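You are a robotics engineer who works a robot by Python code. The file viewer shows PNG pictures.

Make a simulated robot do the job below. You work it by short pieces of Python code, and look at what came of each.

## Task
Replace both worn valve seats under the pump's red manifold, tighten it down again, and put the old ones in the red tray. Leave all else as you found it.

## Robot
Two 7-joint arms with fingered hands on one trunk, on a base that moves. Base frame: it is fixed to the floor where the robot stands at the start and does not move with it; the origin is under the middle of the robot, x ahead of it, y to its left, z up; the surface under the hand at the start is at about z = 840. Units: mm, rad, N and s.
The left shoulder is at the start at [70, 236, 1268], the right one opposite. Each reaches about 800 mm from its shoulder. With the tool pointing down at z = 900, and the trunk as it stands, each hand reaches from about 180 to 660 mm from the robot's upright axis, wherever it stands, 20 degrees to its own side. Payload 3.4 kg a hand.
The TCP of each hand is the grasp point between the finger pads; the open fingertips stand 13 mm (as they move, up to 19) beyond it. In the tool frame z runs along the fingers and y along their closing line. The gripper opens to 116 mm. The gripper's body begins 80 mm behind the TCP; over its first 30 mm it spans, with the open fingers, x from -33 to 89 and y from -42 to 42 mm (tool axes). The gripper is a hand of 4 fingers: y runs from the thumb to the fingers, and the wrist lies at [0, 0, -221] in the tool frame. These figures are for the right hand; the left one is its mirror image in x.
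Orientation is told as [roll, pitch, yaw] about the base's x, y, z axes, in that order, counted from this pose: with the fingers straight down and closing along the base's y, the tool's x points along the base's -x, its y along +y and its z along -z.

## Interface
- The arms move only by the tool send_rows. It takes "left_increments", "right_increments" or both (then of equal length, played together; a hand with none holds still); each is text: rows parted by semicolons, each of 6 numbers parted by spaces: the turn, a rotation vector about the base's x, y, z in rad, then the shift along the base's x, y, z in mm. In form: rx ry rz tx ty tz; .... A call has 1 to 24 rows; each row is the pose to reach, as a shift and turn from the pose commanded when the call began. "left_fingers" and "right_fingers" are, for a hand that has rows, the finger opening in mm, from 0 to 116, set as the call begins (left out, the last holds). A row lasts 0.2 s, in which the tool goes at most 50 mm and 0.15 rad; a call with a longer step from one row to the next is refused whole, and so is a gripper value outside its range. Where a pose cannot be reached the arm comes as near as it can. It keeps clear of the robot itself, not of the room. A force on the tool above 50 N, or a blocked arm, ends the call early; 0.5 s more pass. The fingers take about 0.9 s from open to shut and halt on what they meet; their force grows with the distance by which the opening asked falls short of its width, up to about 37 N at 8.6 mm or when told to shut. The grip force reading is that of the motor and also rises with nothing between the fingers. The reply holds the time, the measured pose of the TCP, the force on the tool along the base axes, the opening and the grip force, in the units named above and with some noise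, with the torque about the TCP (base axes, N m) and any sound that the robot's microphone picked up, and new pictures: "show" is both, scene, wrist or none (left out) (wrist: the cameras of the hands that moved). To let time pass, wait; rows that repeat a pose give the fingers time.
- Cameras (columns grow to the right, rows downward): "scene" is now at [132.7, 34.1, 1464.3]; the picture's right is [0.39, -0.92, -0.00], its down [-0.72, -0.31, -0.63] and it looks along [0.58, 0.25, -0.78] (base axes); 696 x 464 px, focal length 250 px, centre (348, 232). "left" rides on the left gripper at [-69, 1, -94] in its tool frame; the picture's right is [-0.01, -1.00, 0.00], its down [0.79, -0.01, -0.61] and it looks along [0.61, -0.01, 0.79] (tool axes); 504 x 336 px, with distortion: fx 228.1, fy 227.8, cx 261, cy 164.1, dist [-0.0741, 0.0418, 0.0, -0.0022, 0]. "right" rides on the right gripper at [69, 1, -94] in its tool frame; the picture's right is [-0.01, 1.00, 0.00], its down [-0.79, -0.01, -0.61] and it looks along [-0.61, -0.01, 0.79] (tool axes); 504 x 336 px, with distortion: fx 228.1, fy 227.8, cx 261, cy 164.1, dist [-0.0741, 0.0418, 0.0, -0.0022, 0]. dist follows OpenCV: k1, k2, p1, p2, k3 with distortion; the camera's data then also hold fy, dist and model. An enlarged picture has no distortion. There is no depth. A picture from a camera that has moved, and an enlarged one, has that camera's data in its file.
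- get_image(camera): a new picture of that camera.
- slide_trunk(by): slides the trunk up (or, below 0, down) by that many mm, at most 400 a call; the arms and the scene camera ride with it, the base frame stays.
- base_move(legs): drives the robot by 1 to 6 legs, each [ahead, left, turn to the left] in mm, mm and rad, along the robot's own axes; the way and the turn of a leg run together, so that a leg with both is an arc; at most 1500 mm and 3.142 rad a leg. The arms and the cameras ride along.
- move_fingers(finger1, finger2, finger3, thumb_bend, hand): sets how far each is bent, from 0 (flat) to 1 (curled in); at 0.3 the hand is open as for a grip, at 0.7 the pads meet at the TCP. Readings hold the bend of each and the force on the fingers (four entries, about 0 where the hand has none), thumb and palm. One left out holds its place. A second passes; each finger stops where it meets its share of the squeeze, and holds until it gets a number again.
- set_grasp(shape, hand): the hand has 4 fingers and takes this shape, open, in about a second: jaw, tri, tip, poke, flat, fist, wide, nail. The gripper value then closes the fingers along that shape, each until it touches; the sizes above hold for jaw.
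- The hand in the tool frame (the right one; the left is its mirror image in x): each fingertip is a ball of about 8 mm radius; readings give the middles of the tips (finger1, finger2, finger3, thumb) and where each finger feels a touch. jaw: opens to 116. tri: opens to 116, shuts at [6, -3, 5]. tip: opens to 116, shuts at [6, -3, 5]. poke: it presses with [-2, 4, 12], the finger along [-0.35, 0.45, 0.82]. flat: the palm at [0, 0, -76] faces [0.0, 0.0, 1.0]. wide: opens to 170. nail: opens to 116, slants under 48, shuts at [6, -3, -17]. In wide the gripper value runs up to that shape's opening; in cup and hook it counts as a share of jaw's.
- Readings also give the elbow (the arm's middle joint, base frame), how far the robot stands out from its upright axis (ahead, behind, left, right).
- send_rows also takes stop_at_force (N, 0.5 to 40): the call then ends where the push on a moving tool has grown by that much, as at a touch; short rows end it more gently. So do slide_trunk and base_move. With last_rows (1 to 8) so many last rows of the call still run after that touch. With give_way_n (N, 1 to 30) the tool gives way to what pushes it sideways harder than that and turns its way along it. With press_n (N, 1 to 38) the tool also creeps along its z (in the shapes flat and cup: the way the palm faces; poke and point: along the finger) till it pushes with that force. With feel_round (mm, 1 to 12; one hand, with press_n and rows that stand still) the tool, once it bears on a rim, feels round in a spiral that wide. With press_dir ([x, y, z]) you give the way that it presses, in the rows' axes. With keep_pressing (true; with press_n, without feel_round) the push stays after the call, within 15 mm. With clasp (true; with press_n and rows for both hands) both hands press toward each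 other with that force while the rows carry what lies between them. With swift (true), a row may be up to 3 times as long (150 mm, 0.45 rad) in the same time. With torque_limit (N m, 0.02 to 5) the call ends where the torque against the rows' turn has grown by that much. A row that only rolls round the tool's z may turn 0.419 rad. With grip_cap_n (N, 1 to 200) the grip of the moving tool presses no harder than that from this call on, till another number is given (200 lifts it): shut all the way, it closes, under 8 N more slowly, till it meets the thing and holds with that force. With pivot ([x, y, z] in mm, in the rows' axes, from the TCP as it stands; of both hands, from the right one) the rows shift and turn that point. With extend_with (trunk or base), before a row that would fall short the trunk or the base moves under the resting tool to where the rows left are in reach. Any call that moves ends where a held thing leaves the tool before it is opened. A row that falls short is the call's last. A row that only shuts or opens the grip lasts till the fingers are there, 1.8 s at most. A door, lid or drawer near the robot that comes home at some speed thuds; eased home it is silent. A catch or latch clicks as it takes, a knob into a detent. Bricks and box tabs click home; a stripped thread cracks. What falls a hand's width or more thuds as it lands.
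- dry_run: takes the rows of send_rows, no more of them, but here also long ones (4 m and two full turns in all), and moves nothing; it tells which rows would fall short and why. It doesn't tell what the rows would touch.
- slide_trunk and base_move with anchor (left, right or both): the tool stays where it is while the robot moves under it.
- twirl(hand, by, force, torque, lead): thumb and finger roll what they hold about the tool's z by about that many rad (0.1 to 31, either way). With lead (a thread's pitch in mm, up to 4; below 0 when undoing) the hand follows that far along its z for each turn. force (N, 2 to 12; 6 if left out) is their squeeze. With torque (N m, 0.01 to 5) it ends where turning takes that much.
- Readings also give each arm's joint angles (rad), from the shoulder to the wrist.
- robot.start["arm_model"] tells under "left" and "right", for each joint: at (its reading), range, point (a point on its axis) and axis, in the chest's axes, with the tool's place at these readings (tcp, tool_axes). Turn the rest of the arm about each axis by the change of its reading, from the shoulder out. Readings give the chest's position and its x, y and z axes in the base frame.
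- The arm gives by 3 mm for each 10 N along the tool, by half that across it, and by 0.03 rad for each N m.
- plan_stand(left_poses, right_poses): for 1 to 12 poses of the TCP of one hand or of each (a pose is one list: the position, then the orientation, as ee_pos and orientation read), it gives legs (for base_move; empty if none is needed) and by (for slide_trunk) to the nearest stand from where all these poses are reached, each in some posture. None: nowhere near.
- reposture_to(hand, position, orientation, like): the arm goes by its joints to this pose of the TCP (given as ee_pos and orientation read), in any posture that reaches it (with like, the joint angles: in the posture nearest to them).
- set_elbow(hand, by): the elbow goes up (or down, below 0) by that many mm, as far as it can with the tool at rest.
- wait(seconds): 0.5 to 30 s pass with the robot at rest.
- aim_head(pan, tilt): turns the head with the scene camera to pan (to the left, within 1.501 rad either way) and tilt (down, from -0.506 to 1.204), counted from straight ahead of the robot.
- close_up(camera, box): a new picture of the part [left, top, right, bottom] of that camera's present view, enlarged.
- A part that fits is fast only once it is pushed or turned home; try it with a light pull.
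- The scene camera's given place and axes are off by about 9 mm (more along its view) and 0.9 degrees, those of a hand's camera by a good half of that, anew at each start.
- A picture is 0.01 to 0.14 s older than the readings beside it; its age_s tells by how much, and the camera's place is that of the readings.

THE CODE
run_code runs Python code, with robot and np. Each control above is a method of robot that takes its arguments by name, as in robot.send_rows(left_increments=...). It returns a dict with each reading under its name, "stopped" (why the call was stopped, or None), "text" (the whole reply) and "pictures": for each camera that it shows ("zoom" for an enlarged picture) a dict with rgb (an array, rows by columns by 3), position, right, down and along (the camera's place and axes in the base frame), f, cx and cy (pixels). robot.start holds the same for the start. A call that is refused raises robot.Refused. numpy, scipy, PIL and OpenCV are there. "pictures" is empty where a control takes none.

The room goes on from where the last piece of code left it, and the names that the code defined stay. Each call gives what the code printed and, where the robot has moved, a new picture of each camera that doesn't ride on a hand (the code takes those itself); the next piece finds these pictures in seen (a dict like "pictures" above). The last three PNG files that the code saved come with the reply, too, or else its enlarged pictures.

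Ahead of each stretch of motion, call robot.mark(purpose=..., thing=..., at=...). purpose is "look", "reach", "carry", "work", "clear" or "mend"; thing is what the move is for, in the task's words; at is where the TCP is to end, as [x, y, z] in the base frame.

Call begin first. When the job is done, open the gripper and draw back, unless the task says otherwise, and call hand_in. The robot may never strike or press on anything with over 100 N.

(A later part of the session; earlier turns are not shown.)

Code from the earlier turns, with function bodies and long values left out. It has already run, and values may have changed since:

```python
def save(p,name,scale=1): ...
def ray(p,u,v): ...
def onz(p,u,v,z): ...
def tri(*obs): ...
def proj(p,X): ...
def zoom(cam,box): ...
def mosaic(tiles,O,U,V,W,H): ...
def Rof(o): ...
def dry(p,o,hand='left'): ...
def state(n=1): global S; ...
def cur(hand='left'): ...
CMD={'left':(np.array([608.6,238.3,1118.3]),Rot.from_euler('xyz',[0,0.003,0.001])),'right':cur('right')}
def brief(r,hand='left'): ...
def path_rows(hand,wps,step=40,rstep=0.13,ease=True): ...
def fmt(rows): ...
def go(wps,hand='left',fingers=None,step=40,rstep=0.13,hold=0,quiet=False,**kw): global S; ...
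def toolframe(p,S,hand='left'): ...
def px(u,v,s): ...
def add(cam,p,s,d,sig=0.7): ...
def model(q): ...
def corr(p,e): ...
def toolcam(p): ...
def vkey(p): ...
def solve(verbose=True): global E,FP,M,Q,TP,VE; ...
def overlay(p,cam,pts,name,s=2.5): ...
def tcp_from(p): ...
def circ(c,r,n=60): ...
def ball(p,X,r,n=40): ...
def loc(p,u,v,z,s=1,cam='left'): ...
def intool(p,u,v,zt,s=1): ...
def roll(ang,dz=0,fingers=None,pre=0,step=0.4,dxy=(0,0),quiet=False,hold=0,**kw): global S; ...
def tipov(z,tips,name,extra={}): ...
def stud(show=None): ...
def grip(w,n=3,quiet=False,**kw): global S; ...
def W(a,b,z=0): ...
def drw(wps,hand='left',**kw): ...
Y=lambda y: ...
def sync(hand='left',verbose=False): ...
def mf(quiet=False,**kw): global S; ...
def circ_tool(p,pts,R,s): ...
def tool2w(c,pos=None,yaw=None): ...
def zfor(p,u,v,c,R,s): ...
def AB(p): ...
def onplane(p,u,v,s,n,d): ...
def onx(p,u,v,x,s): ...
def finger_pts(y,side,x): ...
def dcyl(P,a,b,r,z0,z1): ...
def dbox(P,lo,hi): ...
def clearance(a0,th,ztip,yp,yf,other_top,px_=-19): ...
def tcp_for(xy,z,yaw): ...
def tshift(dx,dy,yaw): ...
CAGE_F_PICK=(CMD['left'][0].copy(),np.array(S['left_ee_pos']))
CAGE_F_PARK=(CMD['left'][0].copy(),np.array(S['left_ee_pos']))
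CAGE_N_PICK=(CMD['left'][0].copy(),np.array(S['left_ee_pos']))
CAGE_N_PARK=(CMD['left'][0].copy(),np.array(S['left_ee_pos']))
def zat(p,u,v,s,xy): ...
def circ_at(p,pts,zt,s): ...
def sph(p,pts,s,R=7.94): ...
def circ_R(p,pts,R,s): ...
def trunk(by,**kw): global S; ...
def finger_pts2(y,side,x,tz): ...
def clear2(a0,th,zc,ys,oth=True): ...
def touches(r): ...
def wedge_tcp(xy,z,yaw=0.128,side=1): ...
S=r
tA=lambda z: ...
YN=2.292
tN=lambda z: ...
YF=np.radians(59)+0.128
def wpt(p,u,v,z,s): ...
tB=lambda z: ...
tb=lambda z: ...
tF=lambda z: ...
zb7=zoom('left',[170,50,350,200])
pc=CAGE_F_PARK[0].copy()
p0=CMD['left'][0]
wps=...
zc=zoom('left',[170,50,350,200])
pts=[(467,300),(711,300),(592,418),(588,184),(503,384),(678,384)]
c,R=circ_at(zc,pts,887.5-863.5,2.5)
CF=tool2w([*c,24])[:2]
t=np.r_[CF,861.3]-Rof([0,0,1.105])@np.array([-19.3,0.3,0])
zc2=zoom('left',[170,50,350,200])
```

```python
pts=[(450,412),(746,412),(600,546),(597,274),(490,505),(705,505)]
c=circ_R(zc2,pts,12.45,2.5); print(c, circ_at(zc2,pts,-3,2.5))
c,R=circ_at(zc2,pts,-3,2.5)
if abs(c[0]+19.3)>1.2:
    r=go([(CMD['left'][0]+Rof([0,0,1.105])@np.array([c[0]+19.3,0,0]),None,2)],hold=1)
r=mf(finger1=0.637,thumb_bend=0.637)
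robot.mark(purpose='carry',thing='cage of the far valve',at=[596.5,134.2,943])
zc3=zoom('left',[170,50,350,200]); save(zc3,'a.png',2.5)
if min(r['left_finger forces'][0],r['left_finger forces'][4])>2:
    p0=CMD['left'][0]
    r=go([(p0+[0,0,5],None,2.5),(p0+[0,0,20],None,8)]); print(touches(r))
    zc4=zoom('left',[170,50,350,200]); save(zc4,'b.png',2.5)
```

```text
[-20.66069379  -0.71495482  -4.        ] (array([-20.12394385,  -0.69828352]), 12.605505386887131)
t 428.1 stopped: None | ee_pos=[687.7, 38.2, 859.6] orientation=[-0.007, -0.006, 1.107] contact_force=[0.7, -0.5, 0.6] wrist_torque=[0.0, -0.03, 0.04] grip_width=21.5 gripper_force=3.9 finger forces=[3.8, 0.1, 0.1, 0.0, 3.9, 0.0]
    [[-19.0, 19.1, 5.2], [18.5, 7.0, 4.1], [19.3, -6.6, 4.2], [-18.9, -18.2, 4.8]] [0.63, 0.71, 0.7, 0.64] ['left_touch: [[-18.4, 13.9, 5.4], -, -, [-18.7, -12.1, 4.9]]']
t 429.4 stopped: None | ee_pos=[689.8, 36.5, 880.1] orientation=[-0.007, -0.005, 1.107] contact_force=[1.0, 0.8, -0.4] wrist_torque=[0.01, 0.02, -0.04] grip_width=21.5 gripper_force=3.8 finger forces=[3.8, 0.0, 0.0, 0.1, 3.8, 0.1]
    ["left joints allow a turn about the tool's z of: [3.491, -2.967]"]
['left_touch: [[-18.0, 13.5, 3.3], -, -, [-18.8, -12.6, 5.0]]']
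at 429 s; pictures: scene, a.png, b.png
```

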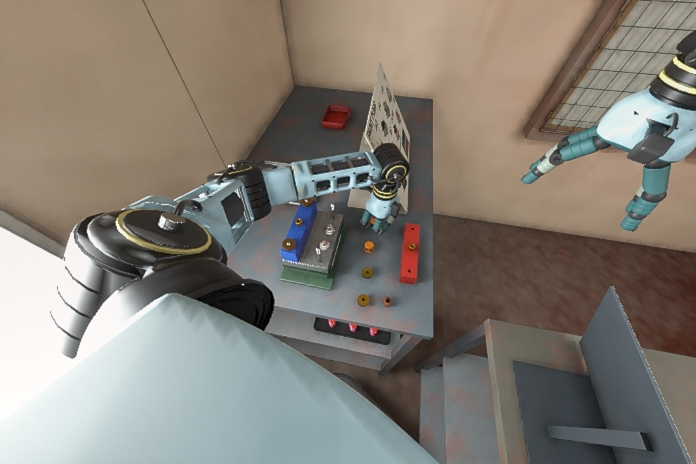

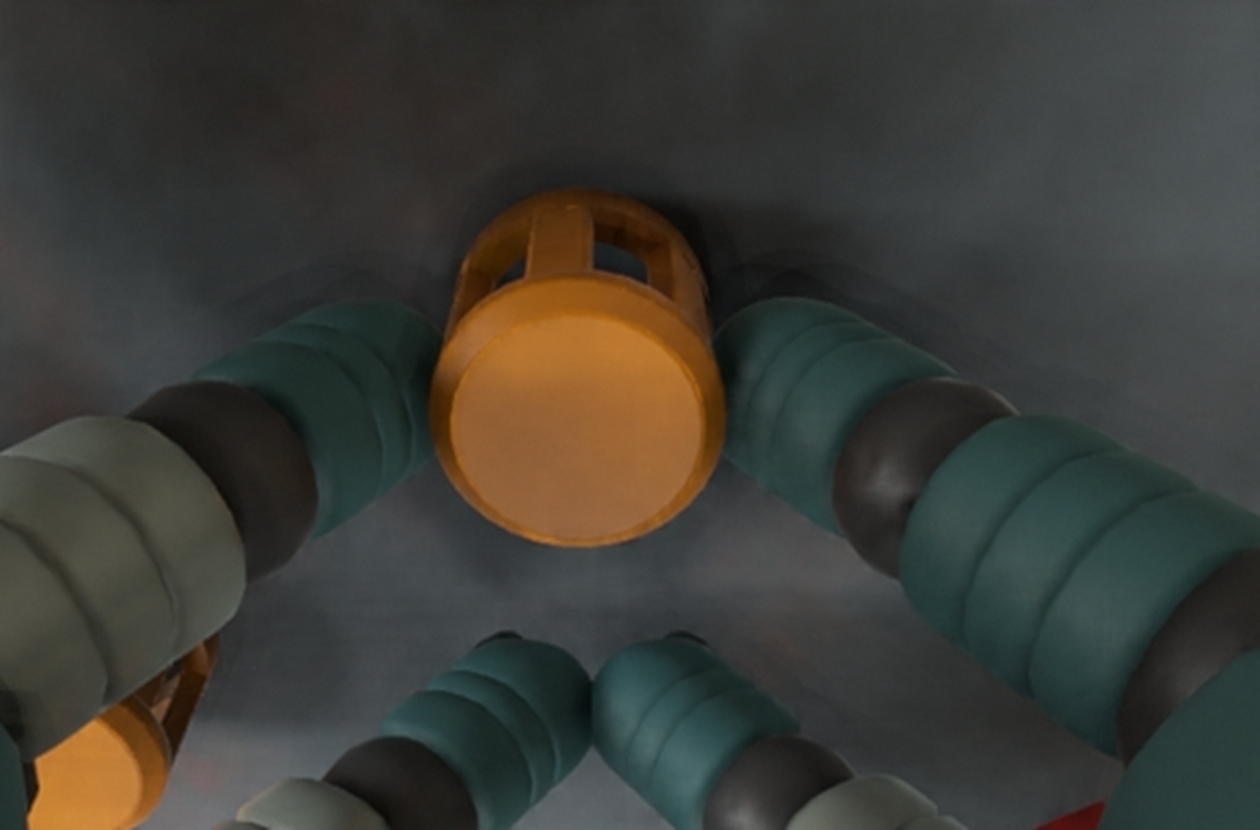

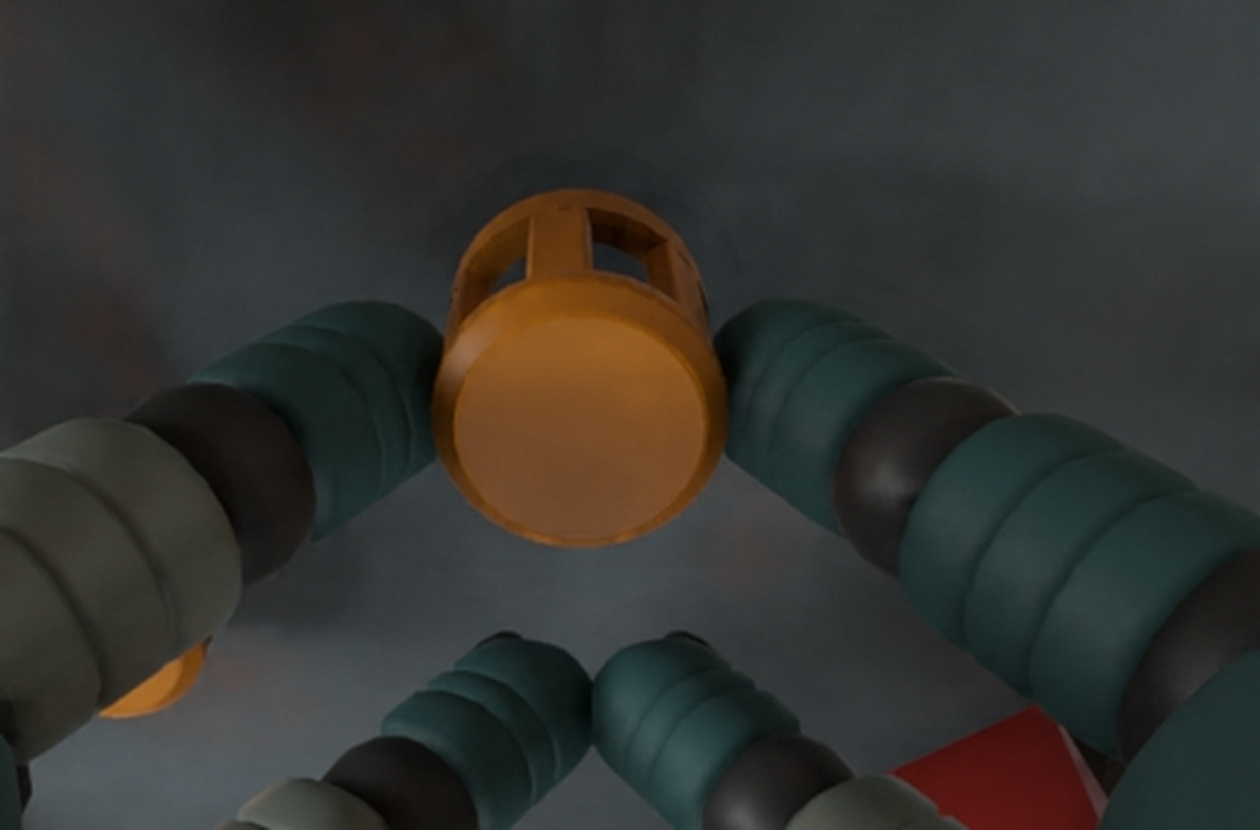

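```python
pts=[(433,412),(728,412),(582,548),(580,274),(472,505),(688,505)]
cc,R=circ_at(zc4,pts,-3,2.5); print(cc,R)
SF=np.array([603.8,152.6])
tF=lambda z: np.r_[SF,z]-Rof([0,0,YF])@np.array([cc[0],cc[1],0])
p0=CMD['left'][0]
wps=[(p0+[-3,3,45],None,24),(p0+[-25,22,108],Y(YF),34),(tF(996)+[2,-30,0],None,30),(tF(988),None,18),(tF(966),None,12)]
print(drw(wps))
r=go(wps,hold=1); print(touches(r))
zc5=zoom('left',[170,50,350,200]); save(zc5,'a.png',2.5)
```

```text
[-20.03478859   0.79834293] 12.61998231064248
every row is in reach
left fingertips at the last pose, as now bent (base frame): [[587.0, 159.0, 962.0], [582.0, 119.0, 962.0], [595.0, 114.0, 962.0], [621.0, 144.0, 961.0]]
t 432.2 stopped: None | ee_pos=[597.0, 134.8, 966.6] orientation=[-0.006, -0.001, 1.161] contact_force=[0.8, -0.4, 0.1] wrist_torque=[-0.04, 0.01, 0.03] grip_width=21.4 gripper_force=3.9 finger forces=[3.8, 0.1, 0.0, 0.0, 3.8, 0.1]
    ["left joints allow a turn about the tool's z of: [3.665, -2.269]"]
['left_touch: [[-17.8, 13.0, 4.0], -, -, [-19.9, -13.1, 5.8]]']
at 432 s; pictures: scene, a.png
```

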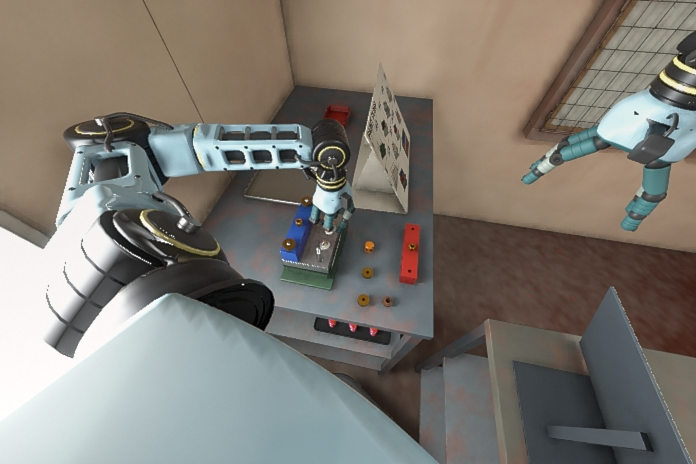

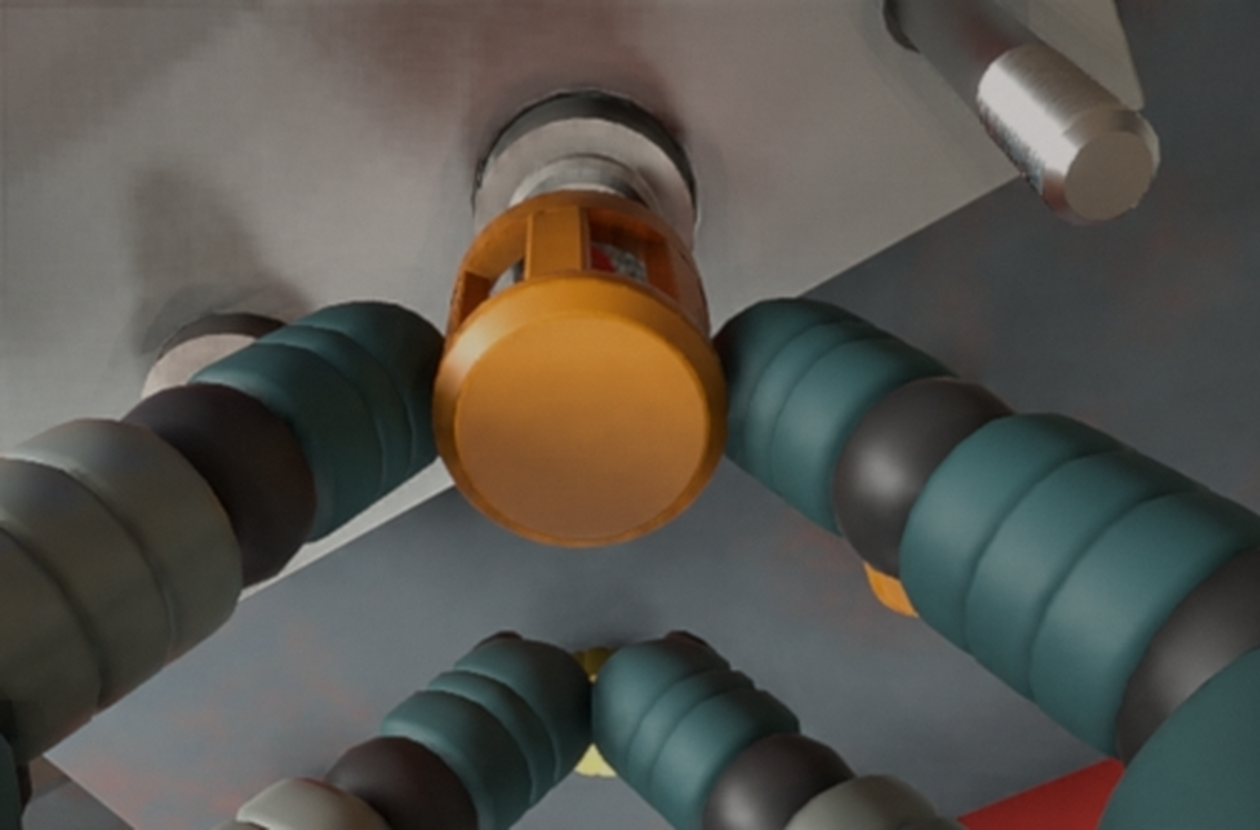

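```python
sh=[(475,215),(694,215),(586,117),(507,147),(663,147)]
for z in (921.5,922.5): c,R=circ_at(zc5,sh,966.6-z,2.5); print('seat',c,R)
bot=[(577,189),(497,217),(660,215),(460,270),(700,270)]
for zt in (17,18.5): print('cage bottom',circ_at(zc5,bot,zt,2.5))
c,R=circ_at(zc5,sh,966.6-922,2.5)
d=Rof([0,0,YF])@np.array([c[0]-cc[0],c[1]-cc[1],0]); print(d,CMD['left'][0])
p0=CMD['left'][0]
if np.linalg.norm(d)<2.5:
    r=go([(np.r_[(p0+d)[:2],960],None,3),(np.r_[(p0+d)[:2],948],None,2.5)],hold=1,stop_at_force=1.5); print(touches(r))
    zc6=zoom('left',[215,70,290,145]); save(zc6,'a.png',2.5)
```

```text
seat [-18.8349921    1.27215348] 12.717091147237452
seat [-19.19761784   1.24718691] 12.62681520357176
cage bottom (array([-20.68057575,   1.09254328]), 12.245533198684798)
cage bottom (array([-20.02564664,   1.13693588]), 12.408417352381194)
[-0.83135566 -0.74764931  0.        ] [596.48910625 133.92967762 966.        ]
t 434.2 stopped: None | ee_pos=[595.5, 132.6, 947.6] orientation=[-0.006, -0.002, 1.161] contact_force=[0.0, 0.4, 0.4] wrist_torque=[0.01, 0.0, 0.01] grip_width=21.4 gripper_force=3.6 finger forces=[3.7, 0.1, 0.1, 0.0, 3.8, 0.0]
    ["left joints allow a turn about the tool's z of: [3.665, -2.269]"]
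['left_touch: [[-18.3, 13.4, 4.4], -, -, [-19.0, -11.3, 4.6]]']
at 434 s; pictures: scene, a.png
```

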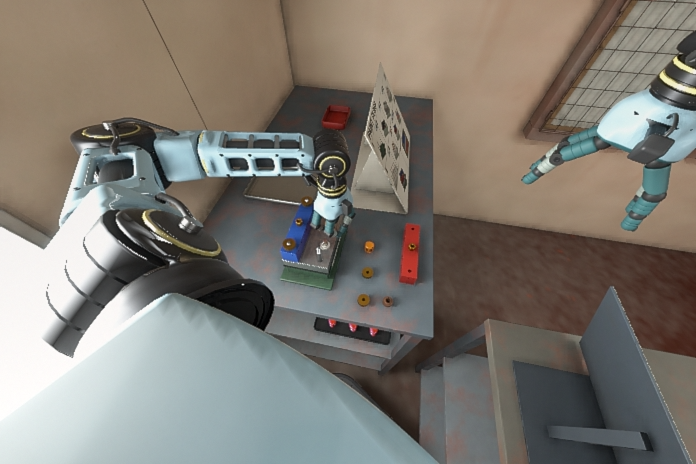

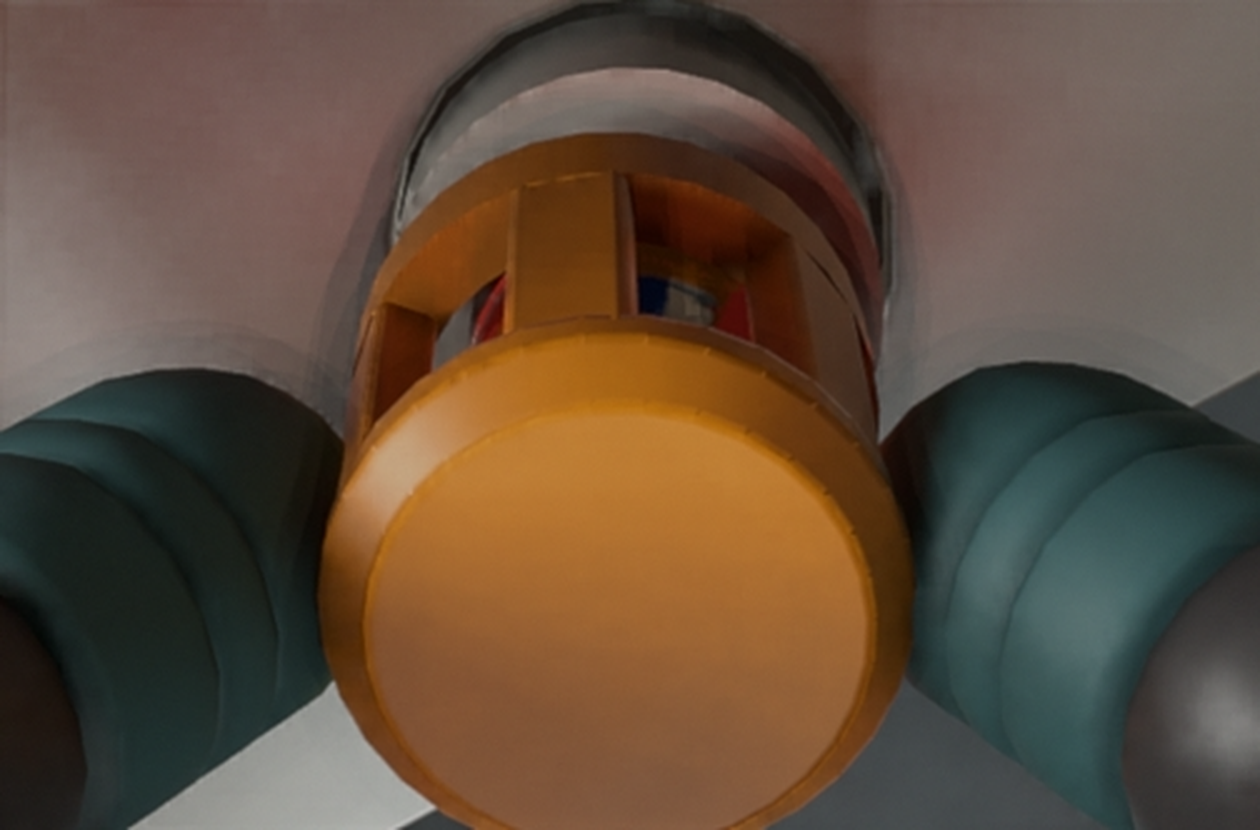

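```python
sh=[(635,68),(520,95),(750,100),(440,165),(835,180),(405,230),(870,255)]
c,R=circ_at(zc6,sh,947.6-922,2.5); print('seat',c,R)
bot=[(612,133),(500,158),(730,160),(420,215),(810,222),(375,285),(852,290)]
cb,R=circ_at(zc6,bot,18.4,2.5); print('cage',cb,R)
d=Rof([0,0,YF])@np.array([c[0]-cb[0],c[1]-cb[1],0]); print(d)
p0=CMD['left'][0]
if np.linalg.norm(d)<2.5:
    r=go([(np.r_[(p0+d)[:2],947.3],None,1.2),(np.r_[(p0+d)[:2],938.5],None,1.0)],stop_at_force=1.5); print(touches(r))
    CMD['left']=(CMD['left'][0],Y(YF)); print(sync())
    zc7=zoom('left',[215,70,290,145]); save(zc7,'a.png',2.5)
```

```text
seat [-21.45529085   0.38054446] 12.104909565869475
cage [-20.47330096   1.22053123] 12.411593910878041
[1.16352107 0.5622283  0.        ]
t 436.6 stopped: stopped in row 10 (left hand): the force on the tool changed by as much as was asked; the commanded pose now lies on the row's line, as far along as the tool got | ee_pos=[597.4, 133.8, 941.7] orientation=[-0.006, -0.004, 1.161] contact_force=[0.0, -0.2, 1.7] wrist_torque=[0.01, -0.04, 0.05] grip_width=21.2 gripper_force=4.5 finger forces=[4.2, 0.0, 0.0, 0.0, 3.9, 0.0]
    ["left joints allow a turn about the tool's z of: [3.665, -2.269]", "stopped in row 10 (left hand): the force on the tool changed by as much as was asked; the commanded pose now lies on the row's line, as far along as the tool got"]
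['left_touch: [[-17.7, 13.1, 4.0], -, -, [-18.6, -11.7, 5.1]]']
[596.87687249 133.95211319 942.1625    ]
at 437 s; pictures: scene, a.png
```

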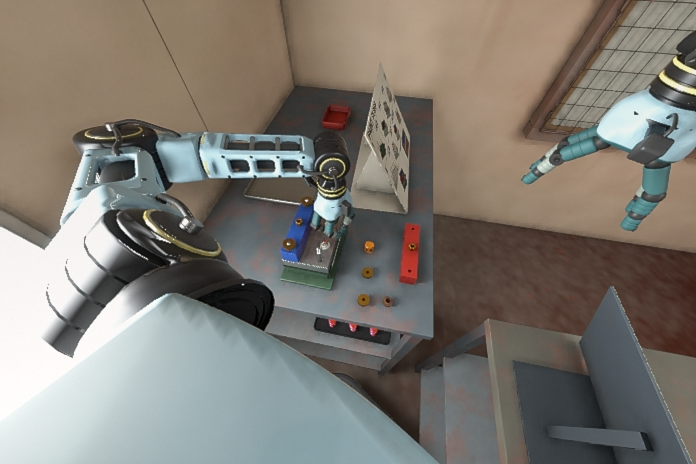

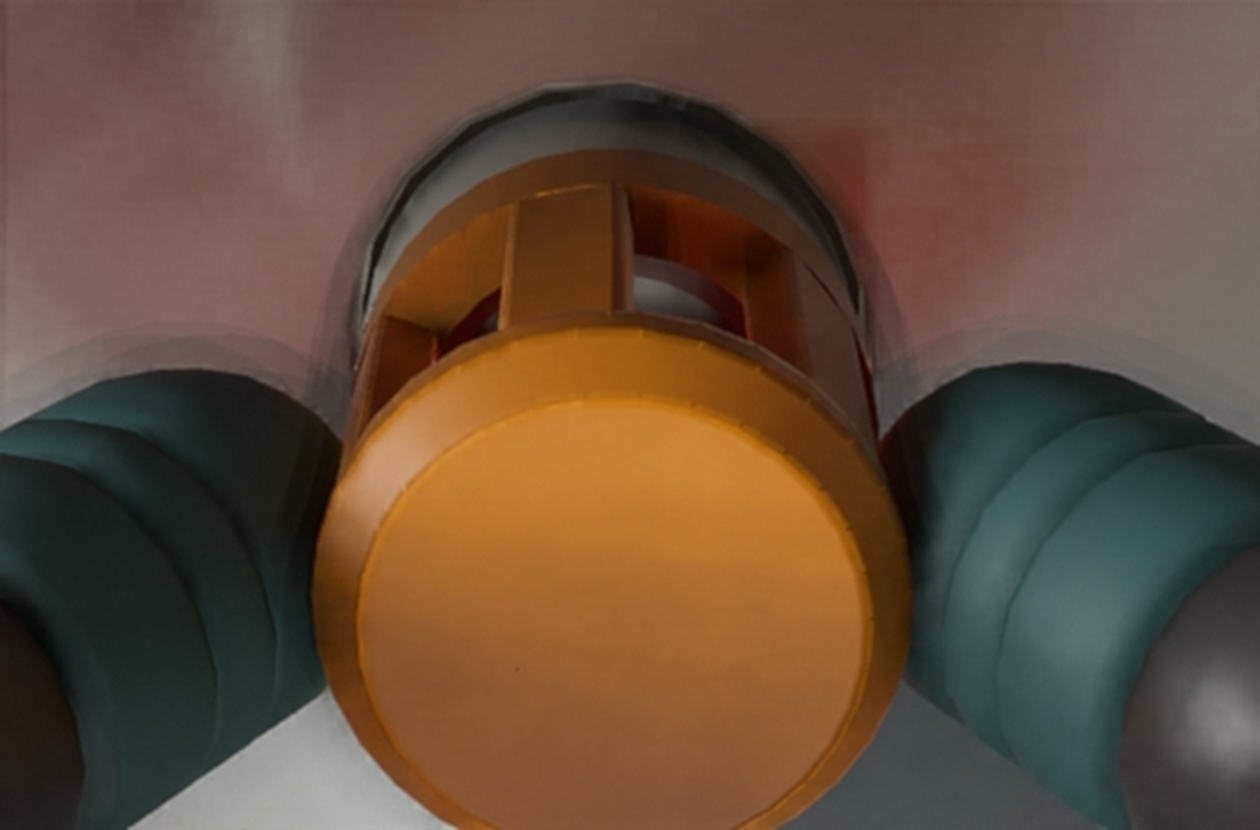

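```python
robot.mark(purpose='clear',thing='cage of the far valve',at=(CMD['left'][0]+[0,0,45]).tolist())
r=mf(finger1=0.578,thumb_bend=0.578)
zc8=zoom('left',[170,50,350,200]); save(zc8,'b.png',2.5)
CAGEF_REL=np.array(S['left_ee_pos'])
pc=CAGE_N_PARK[0].copy()
if max(r['left_finger forces'])<0.4:
    robot.mark(purpose='reach',thing='cage of the near valve',at=pc.tolist())
    p0=CMD['left'][0]
    wps=[(p0+[0,0,24],None,12),(p0+[2,-30,50],None,26),(np.r_[pc[:2],975]+[-12,15,0],Y(1.7),30),(np.r_[pc[:2],935],Y(2.15),24),(np.r_[pc[:2],892],Y(YN),20)]
    print(drw(wps))
    r=go(wps,hold=1)
    zc=zoom('left',[170,50,350,200]); save(zc,'a.png',2.5)
```

```text
t 437.7 stopped: None | ee_pos=[597.5, 133.8, 941.4] orientation=[-0.006, -0.002, 1.161] contact_force=[-0.6, 1.4, 0.7] wrist_torque=[0.05, -0.01, 0.02] grip_width=40.1 gripper_force=0.1 finger forces=[0.0, 0.0, 0.0, 0.0, 0.1, 0.0]
    [[-19.5, 28.1, 4.1], [18.5, 7.0, 4.1], [19.3, -6.6, 4.2], [-19.3, -28.2, 5.0]] [0.57, 0.71, 0.7, 0.56] []
every row is in reach
left fingertips at the last pose, as now bent (base frame): [[606.0, 28.0, 888.0], [647.0, 14.0, 888.0], [657.0, 23.0, 888.0], [648.0, 65.0, 887.0]]
t 441.7 stopped: None | ee_pos=[639.5, 32.9, 891.3] orientation=[-0.005, 0.0, 2.297] contact_force=[0.5, -0.1, 0.3] wrist_torque=[-0.02, -0.01, 0.01] grip_width=39.7 gripper_force=0.0 finger forces=[0.1, 0.0, 0.0, 0.1, 0.0, 0.1]
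    ["left joints allow a turn about the tool's z of: [4.887, -1.571]"]
at 442 s; pictures: scene, b.png, a.png
```

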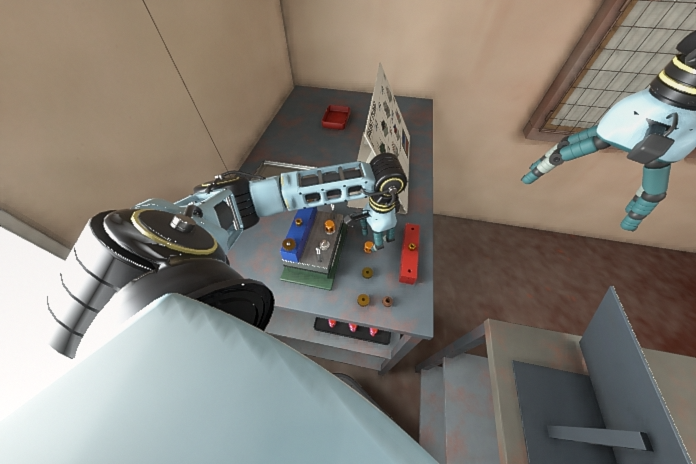

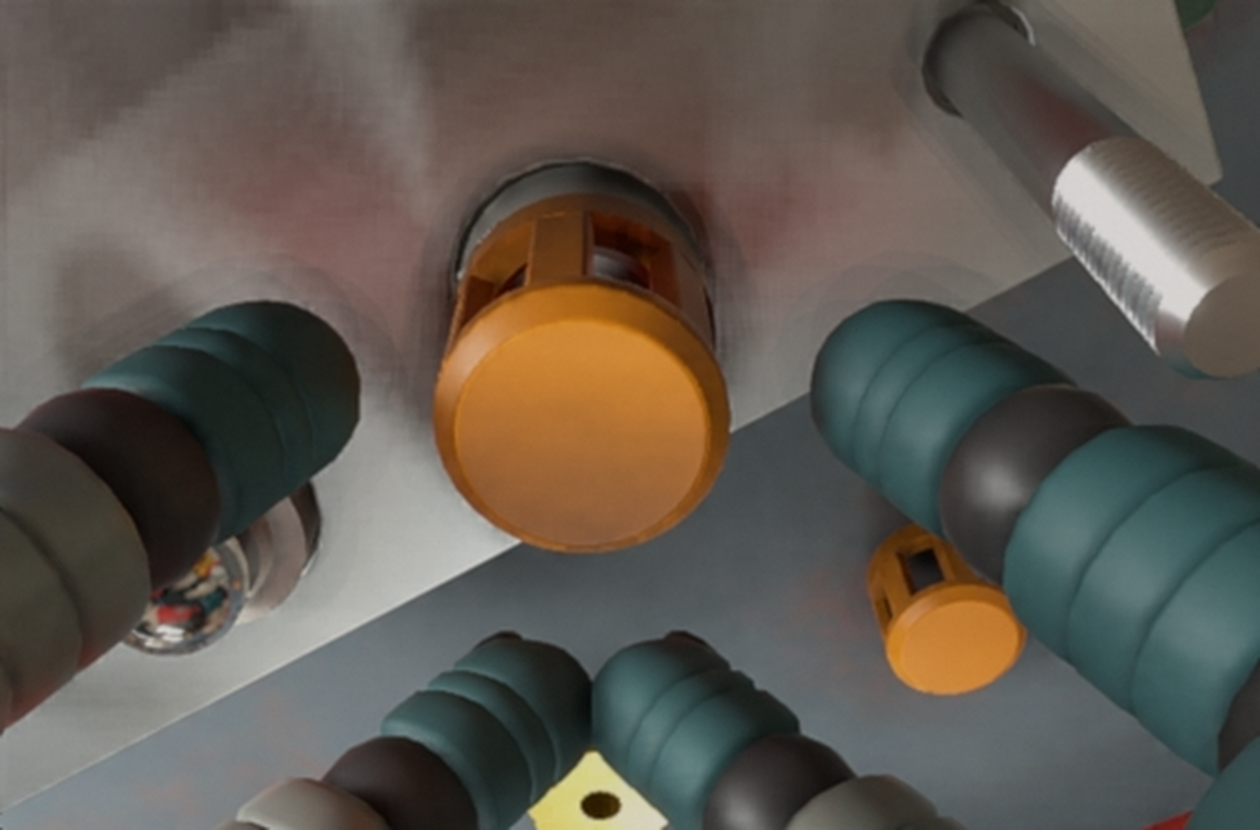

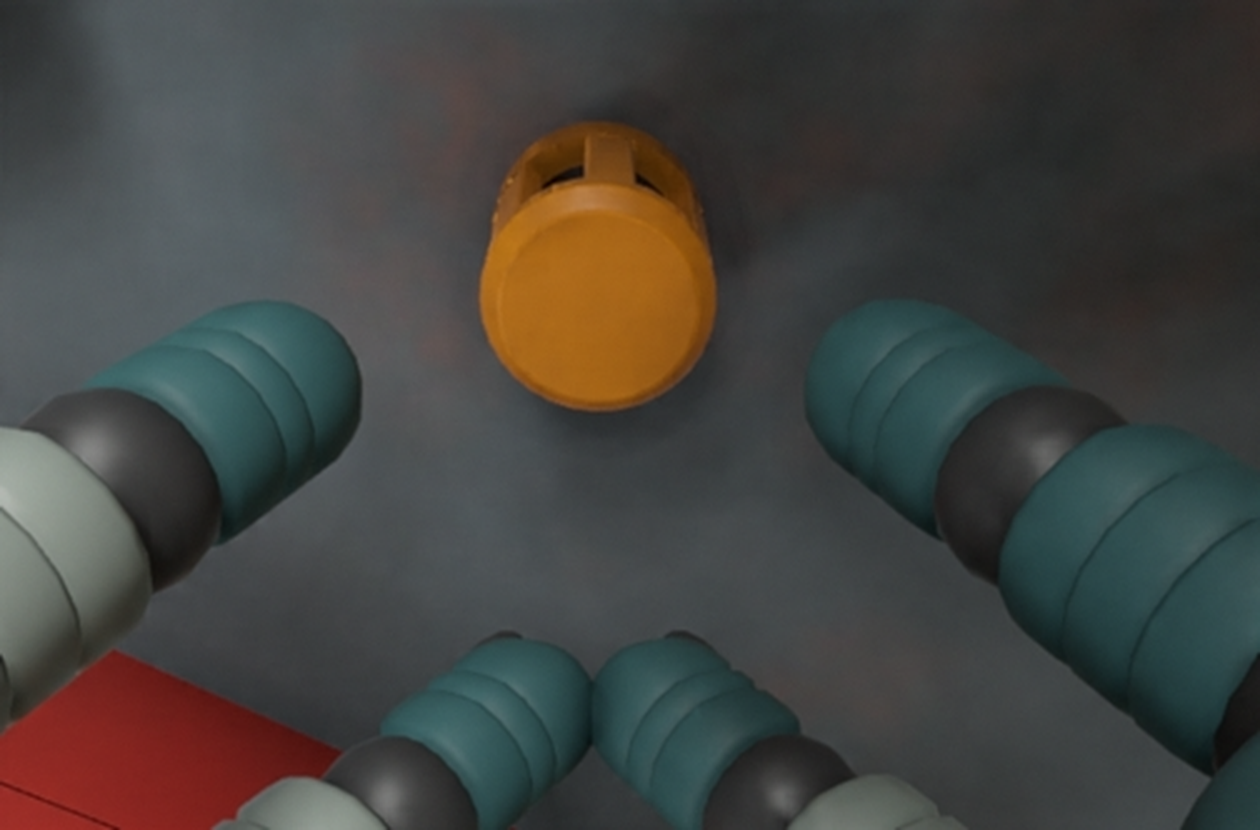

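```python
pts=[(480,296),(717,296),(602,411),(598,182),(516,378),(685,378)]
c,R=circ_at(zc,pts,891.3-863.8,2.5); print(c,R); CN=tool2w([*c,27.5])[:2]
t=np.r_[CN,861.3]-Rof([0,0,YN])@np.array([-18.9,0.6,0]); print(t)
r=go([(t+[0,0,10],None,10),(t,None,4)],hold=1)
zc2=zoom('left',[170,50,350,200]); save(zc2,'a.png',2.5)
def orange_fit(p,s=1):
    a=p['rgb'].astype(float); m=(a[...,0]>1.25*a[...,1])&(a[...,1]>1.5*a[...,2])&(a[...,0]>60)
    from scipy import ndimage as ni
    l,n=ni.label(m); k=l[int(412/2.5),int(590/2.5)]; mm=l==k
    vs,us=np.nonzero(mm); return us.min()*2.5,us.max()*2.5,vs.min()*2.5,vs.max()*2.5
print(orange_fit(zc2),orange_fit(zc4))
b=orange_fit(zc2)
if abs(b[3]-548)<16 and abs((b[0]+b[1])/2-585)<25:
    r=mf(finger1=0.637,thumb_bend=0.637)
    robot.mark(purpose='carry',thing='cage of the near valve',at=[566.5,132.5,943])
    if min(r['left_finger forces'][0],r['left_finger forces'][4])>2:
        p0=CMD['left'][0]
        r=go([(p0+[0,0,5],None,2.5),(p0+[0,0,20],None,8)]); print(touches(r))
        zc4n=zoom('left',[170,50,350,200]); save(zc4n,'b.png',2.5)
```

```text
[-17.49960145  -0.47000726] 12.527240166815863
[641.2639363   32.58992239 861.3       ]
t 443.2 stopped: None | ee_pos=[640.9, 32.1, 861.9] orientation=[-0.005, -0.002, 2.295] contact_force=[0.4, 0.7, 0.0] wrist_torque=[-0.01, 0.0, -0.07] grip_width=39.7 gripper_force=0.1 finger forces=[0.0, 0.1, 0.1, 0.0, 0.0, 0.1]
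    ["left joints allow a turn about the tool's z of: [4.887, -1.571]"]
(np.float64(437.5), np.float64(730.0), np.float64(195.0), np.float64(545.0)) (np.float64(437.5), np.float64(720.0), np.float64(190.0), np.float64(542.5))
t 444.6 stopped: None | ee_pos=[641.0, 32.2, 862.4] orientation=[-0.005, -0.002, 2.297] contact_force=[-0.1, 0.1, 0.9] wrist_torque=[-0.03, 0.02, 0.03] grip_width=21.4 gripper_force=3.7 finger forces=[4.0, 0.0, 0.1, 0.1, 3.9, 0.1]
    [[-19.0, 18.8, 4.6], [18.5, 7.0, 4.1], [19.3, -6.6, 4.2], [-18.5, -19.3, 4.6]] [0.63, 0.71, 0.7, 0.63] ['left_touch: [[-18.9, 12.2, 4.6], -, -, [-18.2, -13.3, 5.0]]']
t 445.9 stopped: None | ee_pos=[640.5, 32.4, 882.4] orientation=[-0.008, -0.001, 2.297] contact_force=[1.1, -1.0, -0.3] wrist_torque=[-0.03, -0.02, 0.03] grip_width=21.4 gripper_force=3.7 finger forces=[4.0, 0.0, 0.1, 0.0, 3.9, 0.1]
    ["left joints allow a turn about the tool's z of: [4.887, -1.571]"]
['left_touch: [[-18.9, 12.2, 4.7], -, -, [-17.8, -12.0, 4.1]]']
at 446 s; pictures: scene, a.png, b.png
```

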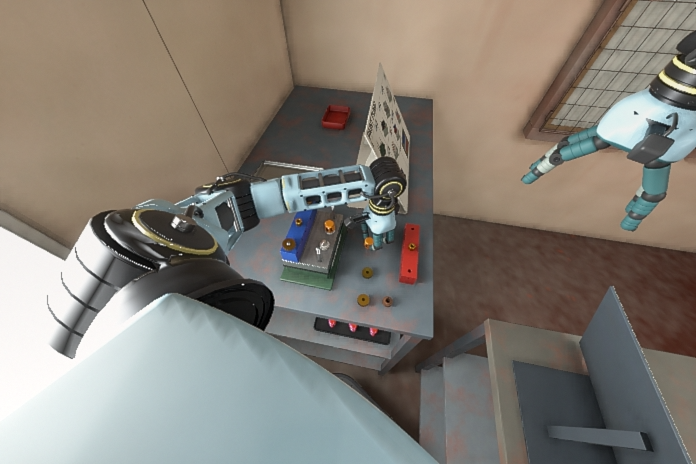

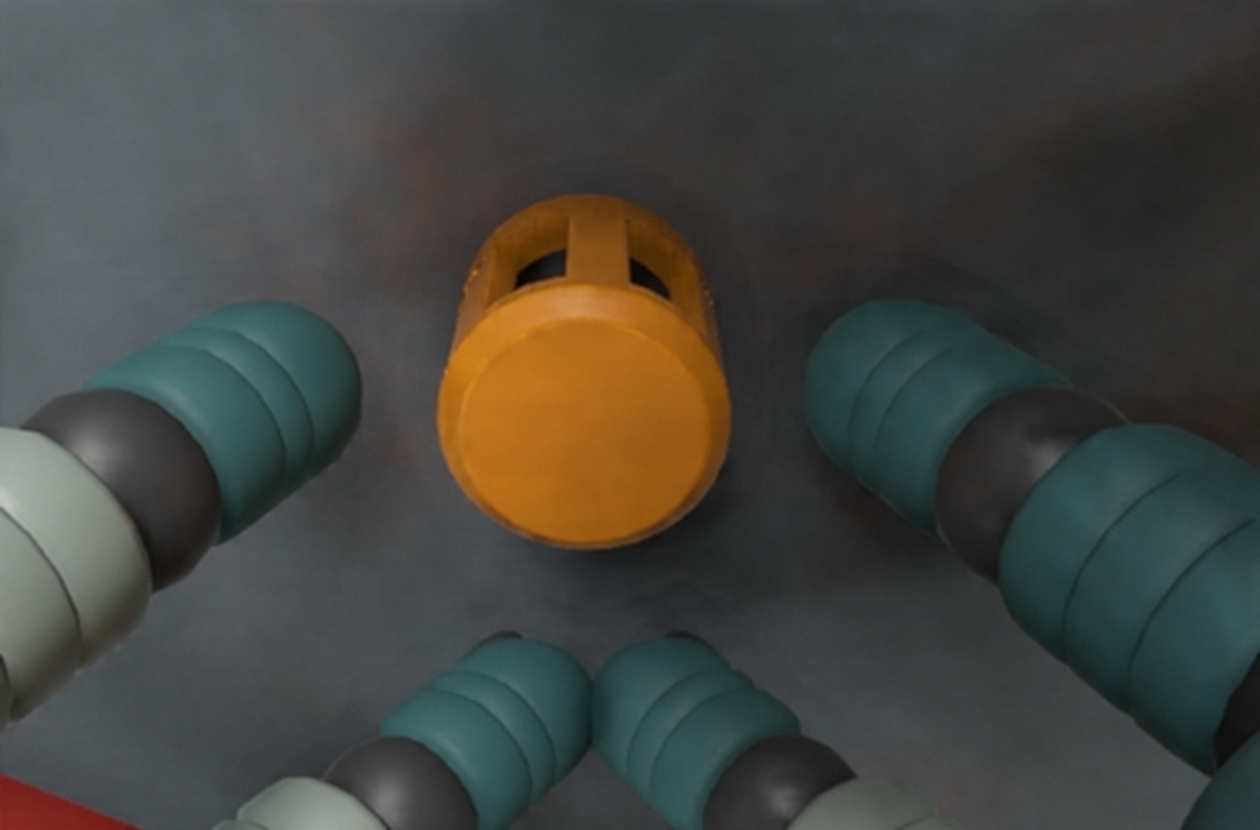

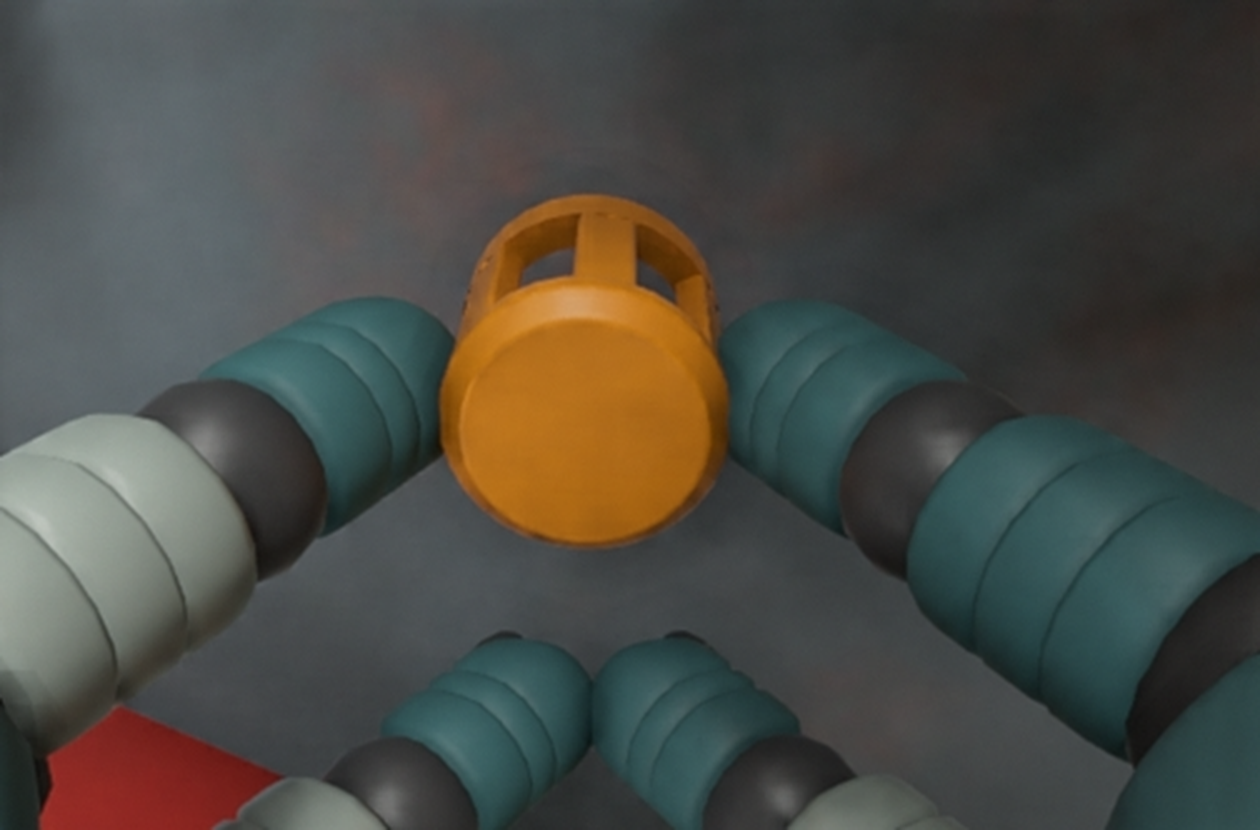

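```python
for th in (118,120,122,124): print(th,[clearance(-25,np.radians(th),939,yp,7,950) for yp in (19,28)])
YN2=np.radians(120)+0.128
bot=[(594,194),(515,218),(675,220),(474,270),(712,272)]
cb,R=circ_at(zc4n,bot,20.3,2.5); print(cb,R)
SN=np.array([553.9,147.0])
tN=lambda z: np.r_[SN,z]-Rof([0,0,YN2])@np.array([cb[0],cb[1],0])
p0=CMD['left'][0]
wps=[(p0+[-3,3,45],None,24),(p0+[-22,22,110],Y(YN2),34),(tN(1000)+[12,-30,0],None,30),(tN(992),None,18),(tN(966),None,12)]
print(drw(wps))
r=go(wps,hold=1); print(touches(r))
zc5=zoom('left',[170,50,350,200]); save(zc5,'a.png',2.5)
```

```text
118 [(5.7, 'sn'), (4.6, 'oth')]
120 [(7.1, 'sn'), (5.7, 'oth')]
122 [(5.8, 'oth'), (5.8, 'oth')]
124 [(4.6, 'oth'), (4.6, 'oth')]
[-18.7214913   -0.06078656] 12.695199858963772
every row is in reach
left fingertips at the last pose, as now bent (base frame): [[539.0, 136.0, 961.0], [571.0, 113.0, 962.0], [582.0, 121.0, 962.0], [568.0, 158.0, 961.0]]
t 448.8 stopped: None | ee_pos=[564.7, 132.3, 968.1] orientation=[-0.002, -0.009, 2.222] contact_force=[0.2, 0.9, -0.7] wrist_torque=[-0.01, 0.0, 0.01] grip_width=21.3 gripper_force=4.1 finger forces=[3.9, 0.1, 0.0, 0.0, 3.9, 0.1]
    ["left joints allow a turn about the tool's z of: [4.712, -1.222]"]
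['left_touch: [[-19.1, 11.3, 5.7], -, -, [-17.6, -11.8, 4.3]]']
at 449 s; pictures: scene, a.png
```

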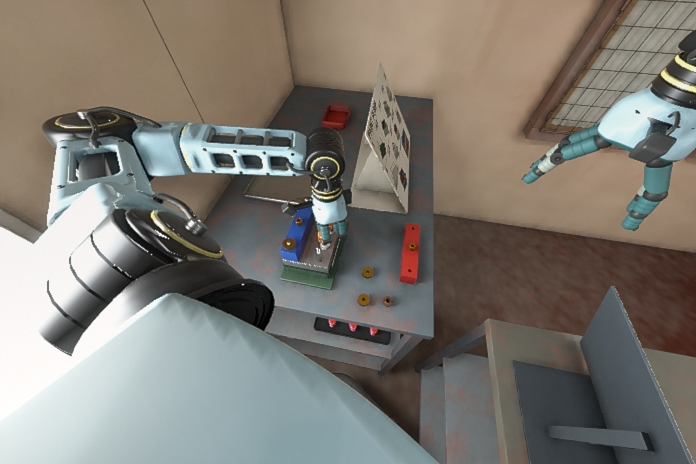

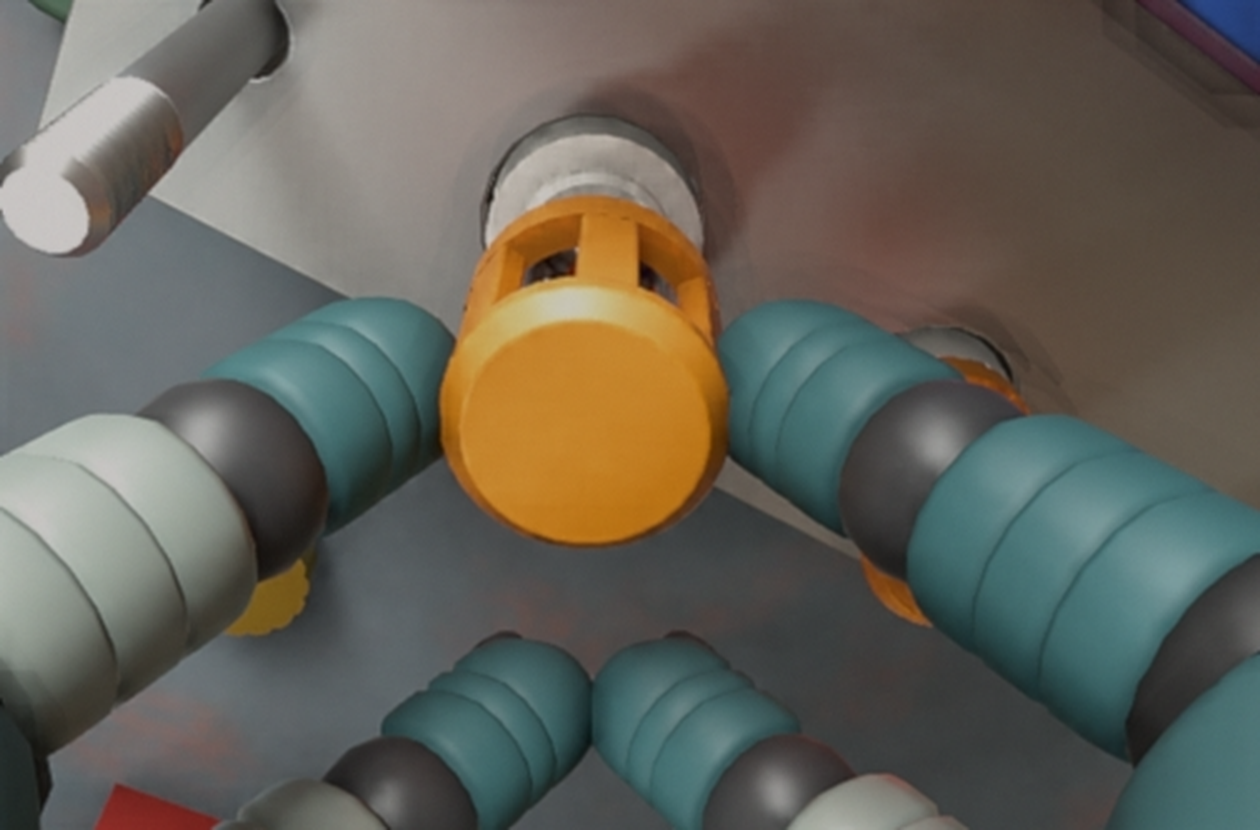

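```python
sh=[(486,235),(702,235),(596,135),(520,163),(670,165)]
c,R=circ_at(zc5,sh,968.1-922.7,2.5); print('seat',c,R,tool2w([*c,45.4]))
sw=tool2w([*c,45.4])[:2]
t=np.r_[sw,950]-Rof([0,0,YN2])@np.array([cb[0]+0.4,cb[1],0]); print(t,CMD['left'][0],S['left_ee_pos'])
if np.linalg.norm((t-CMD['left'][0])[:2])<3:
    r=go([(np.r_[t[:2],962],None,2.5),(t,None,2.5)],hold=1,stop_at_force=1.5); print(touches(r))
    zc6=zoom('left',[215,70,290,145]); save(zc6,'a.png',2.5)
```

```text
seat [-16.87736504   0.24791452] 12.623811927183967 [554.0976667  145.95269592 922.85332791]
[565.16055652 131.34813474 950.        ] [565.20547318 132.07739273 966.        ] [564.7, 132.3, 968.1]
t 450.7 stopped: None | ee_pos=[564.4, 130.9, 951.3] orientation=[-0.002, -0.007, 2.224] contact_force=[0.3, 0.7, 0.1] wrist_torque=[0.01, -0.02, 0.0] grip_width=21.3 gripper_force=4.1 finger forces=[4.0, 0.0, 0.1, 0.1, 3.9, 0.0]
    ["left joints allow a turn about the tool's z of: [4.712, -1.222]"]
['left_touch: [[-19.0, 11.8, 4.7], -, -, [-18.1, -12.2, 4.1]]']
at 451 s; pictures: scene, a.png
```

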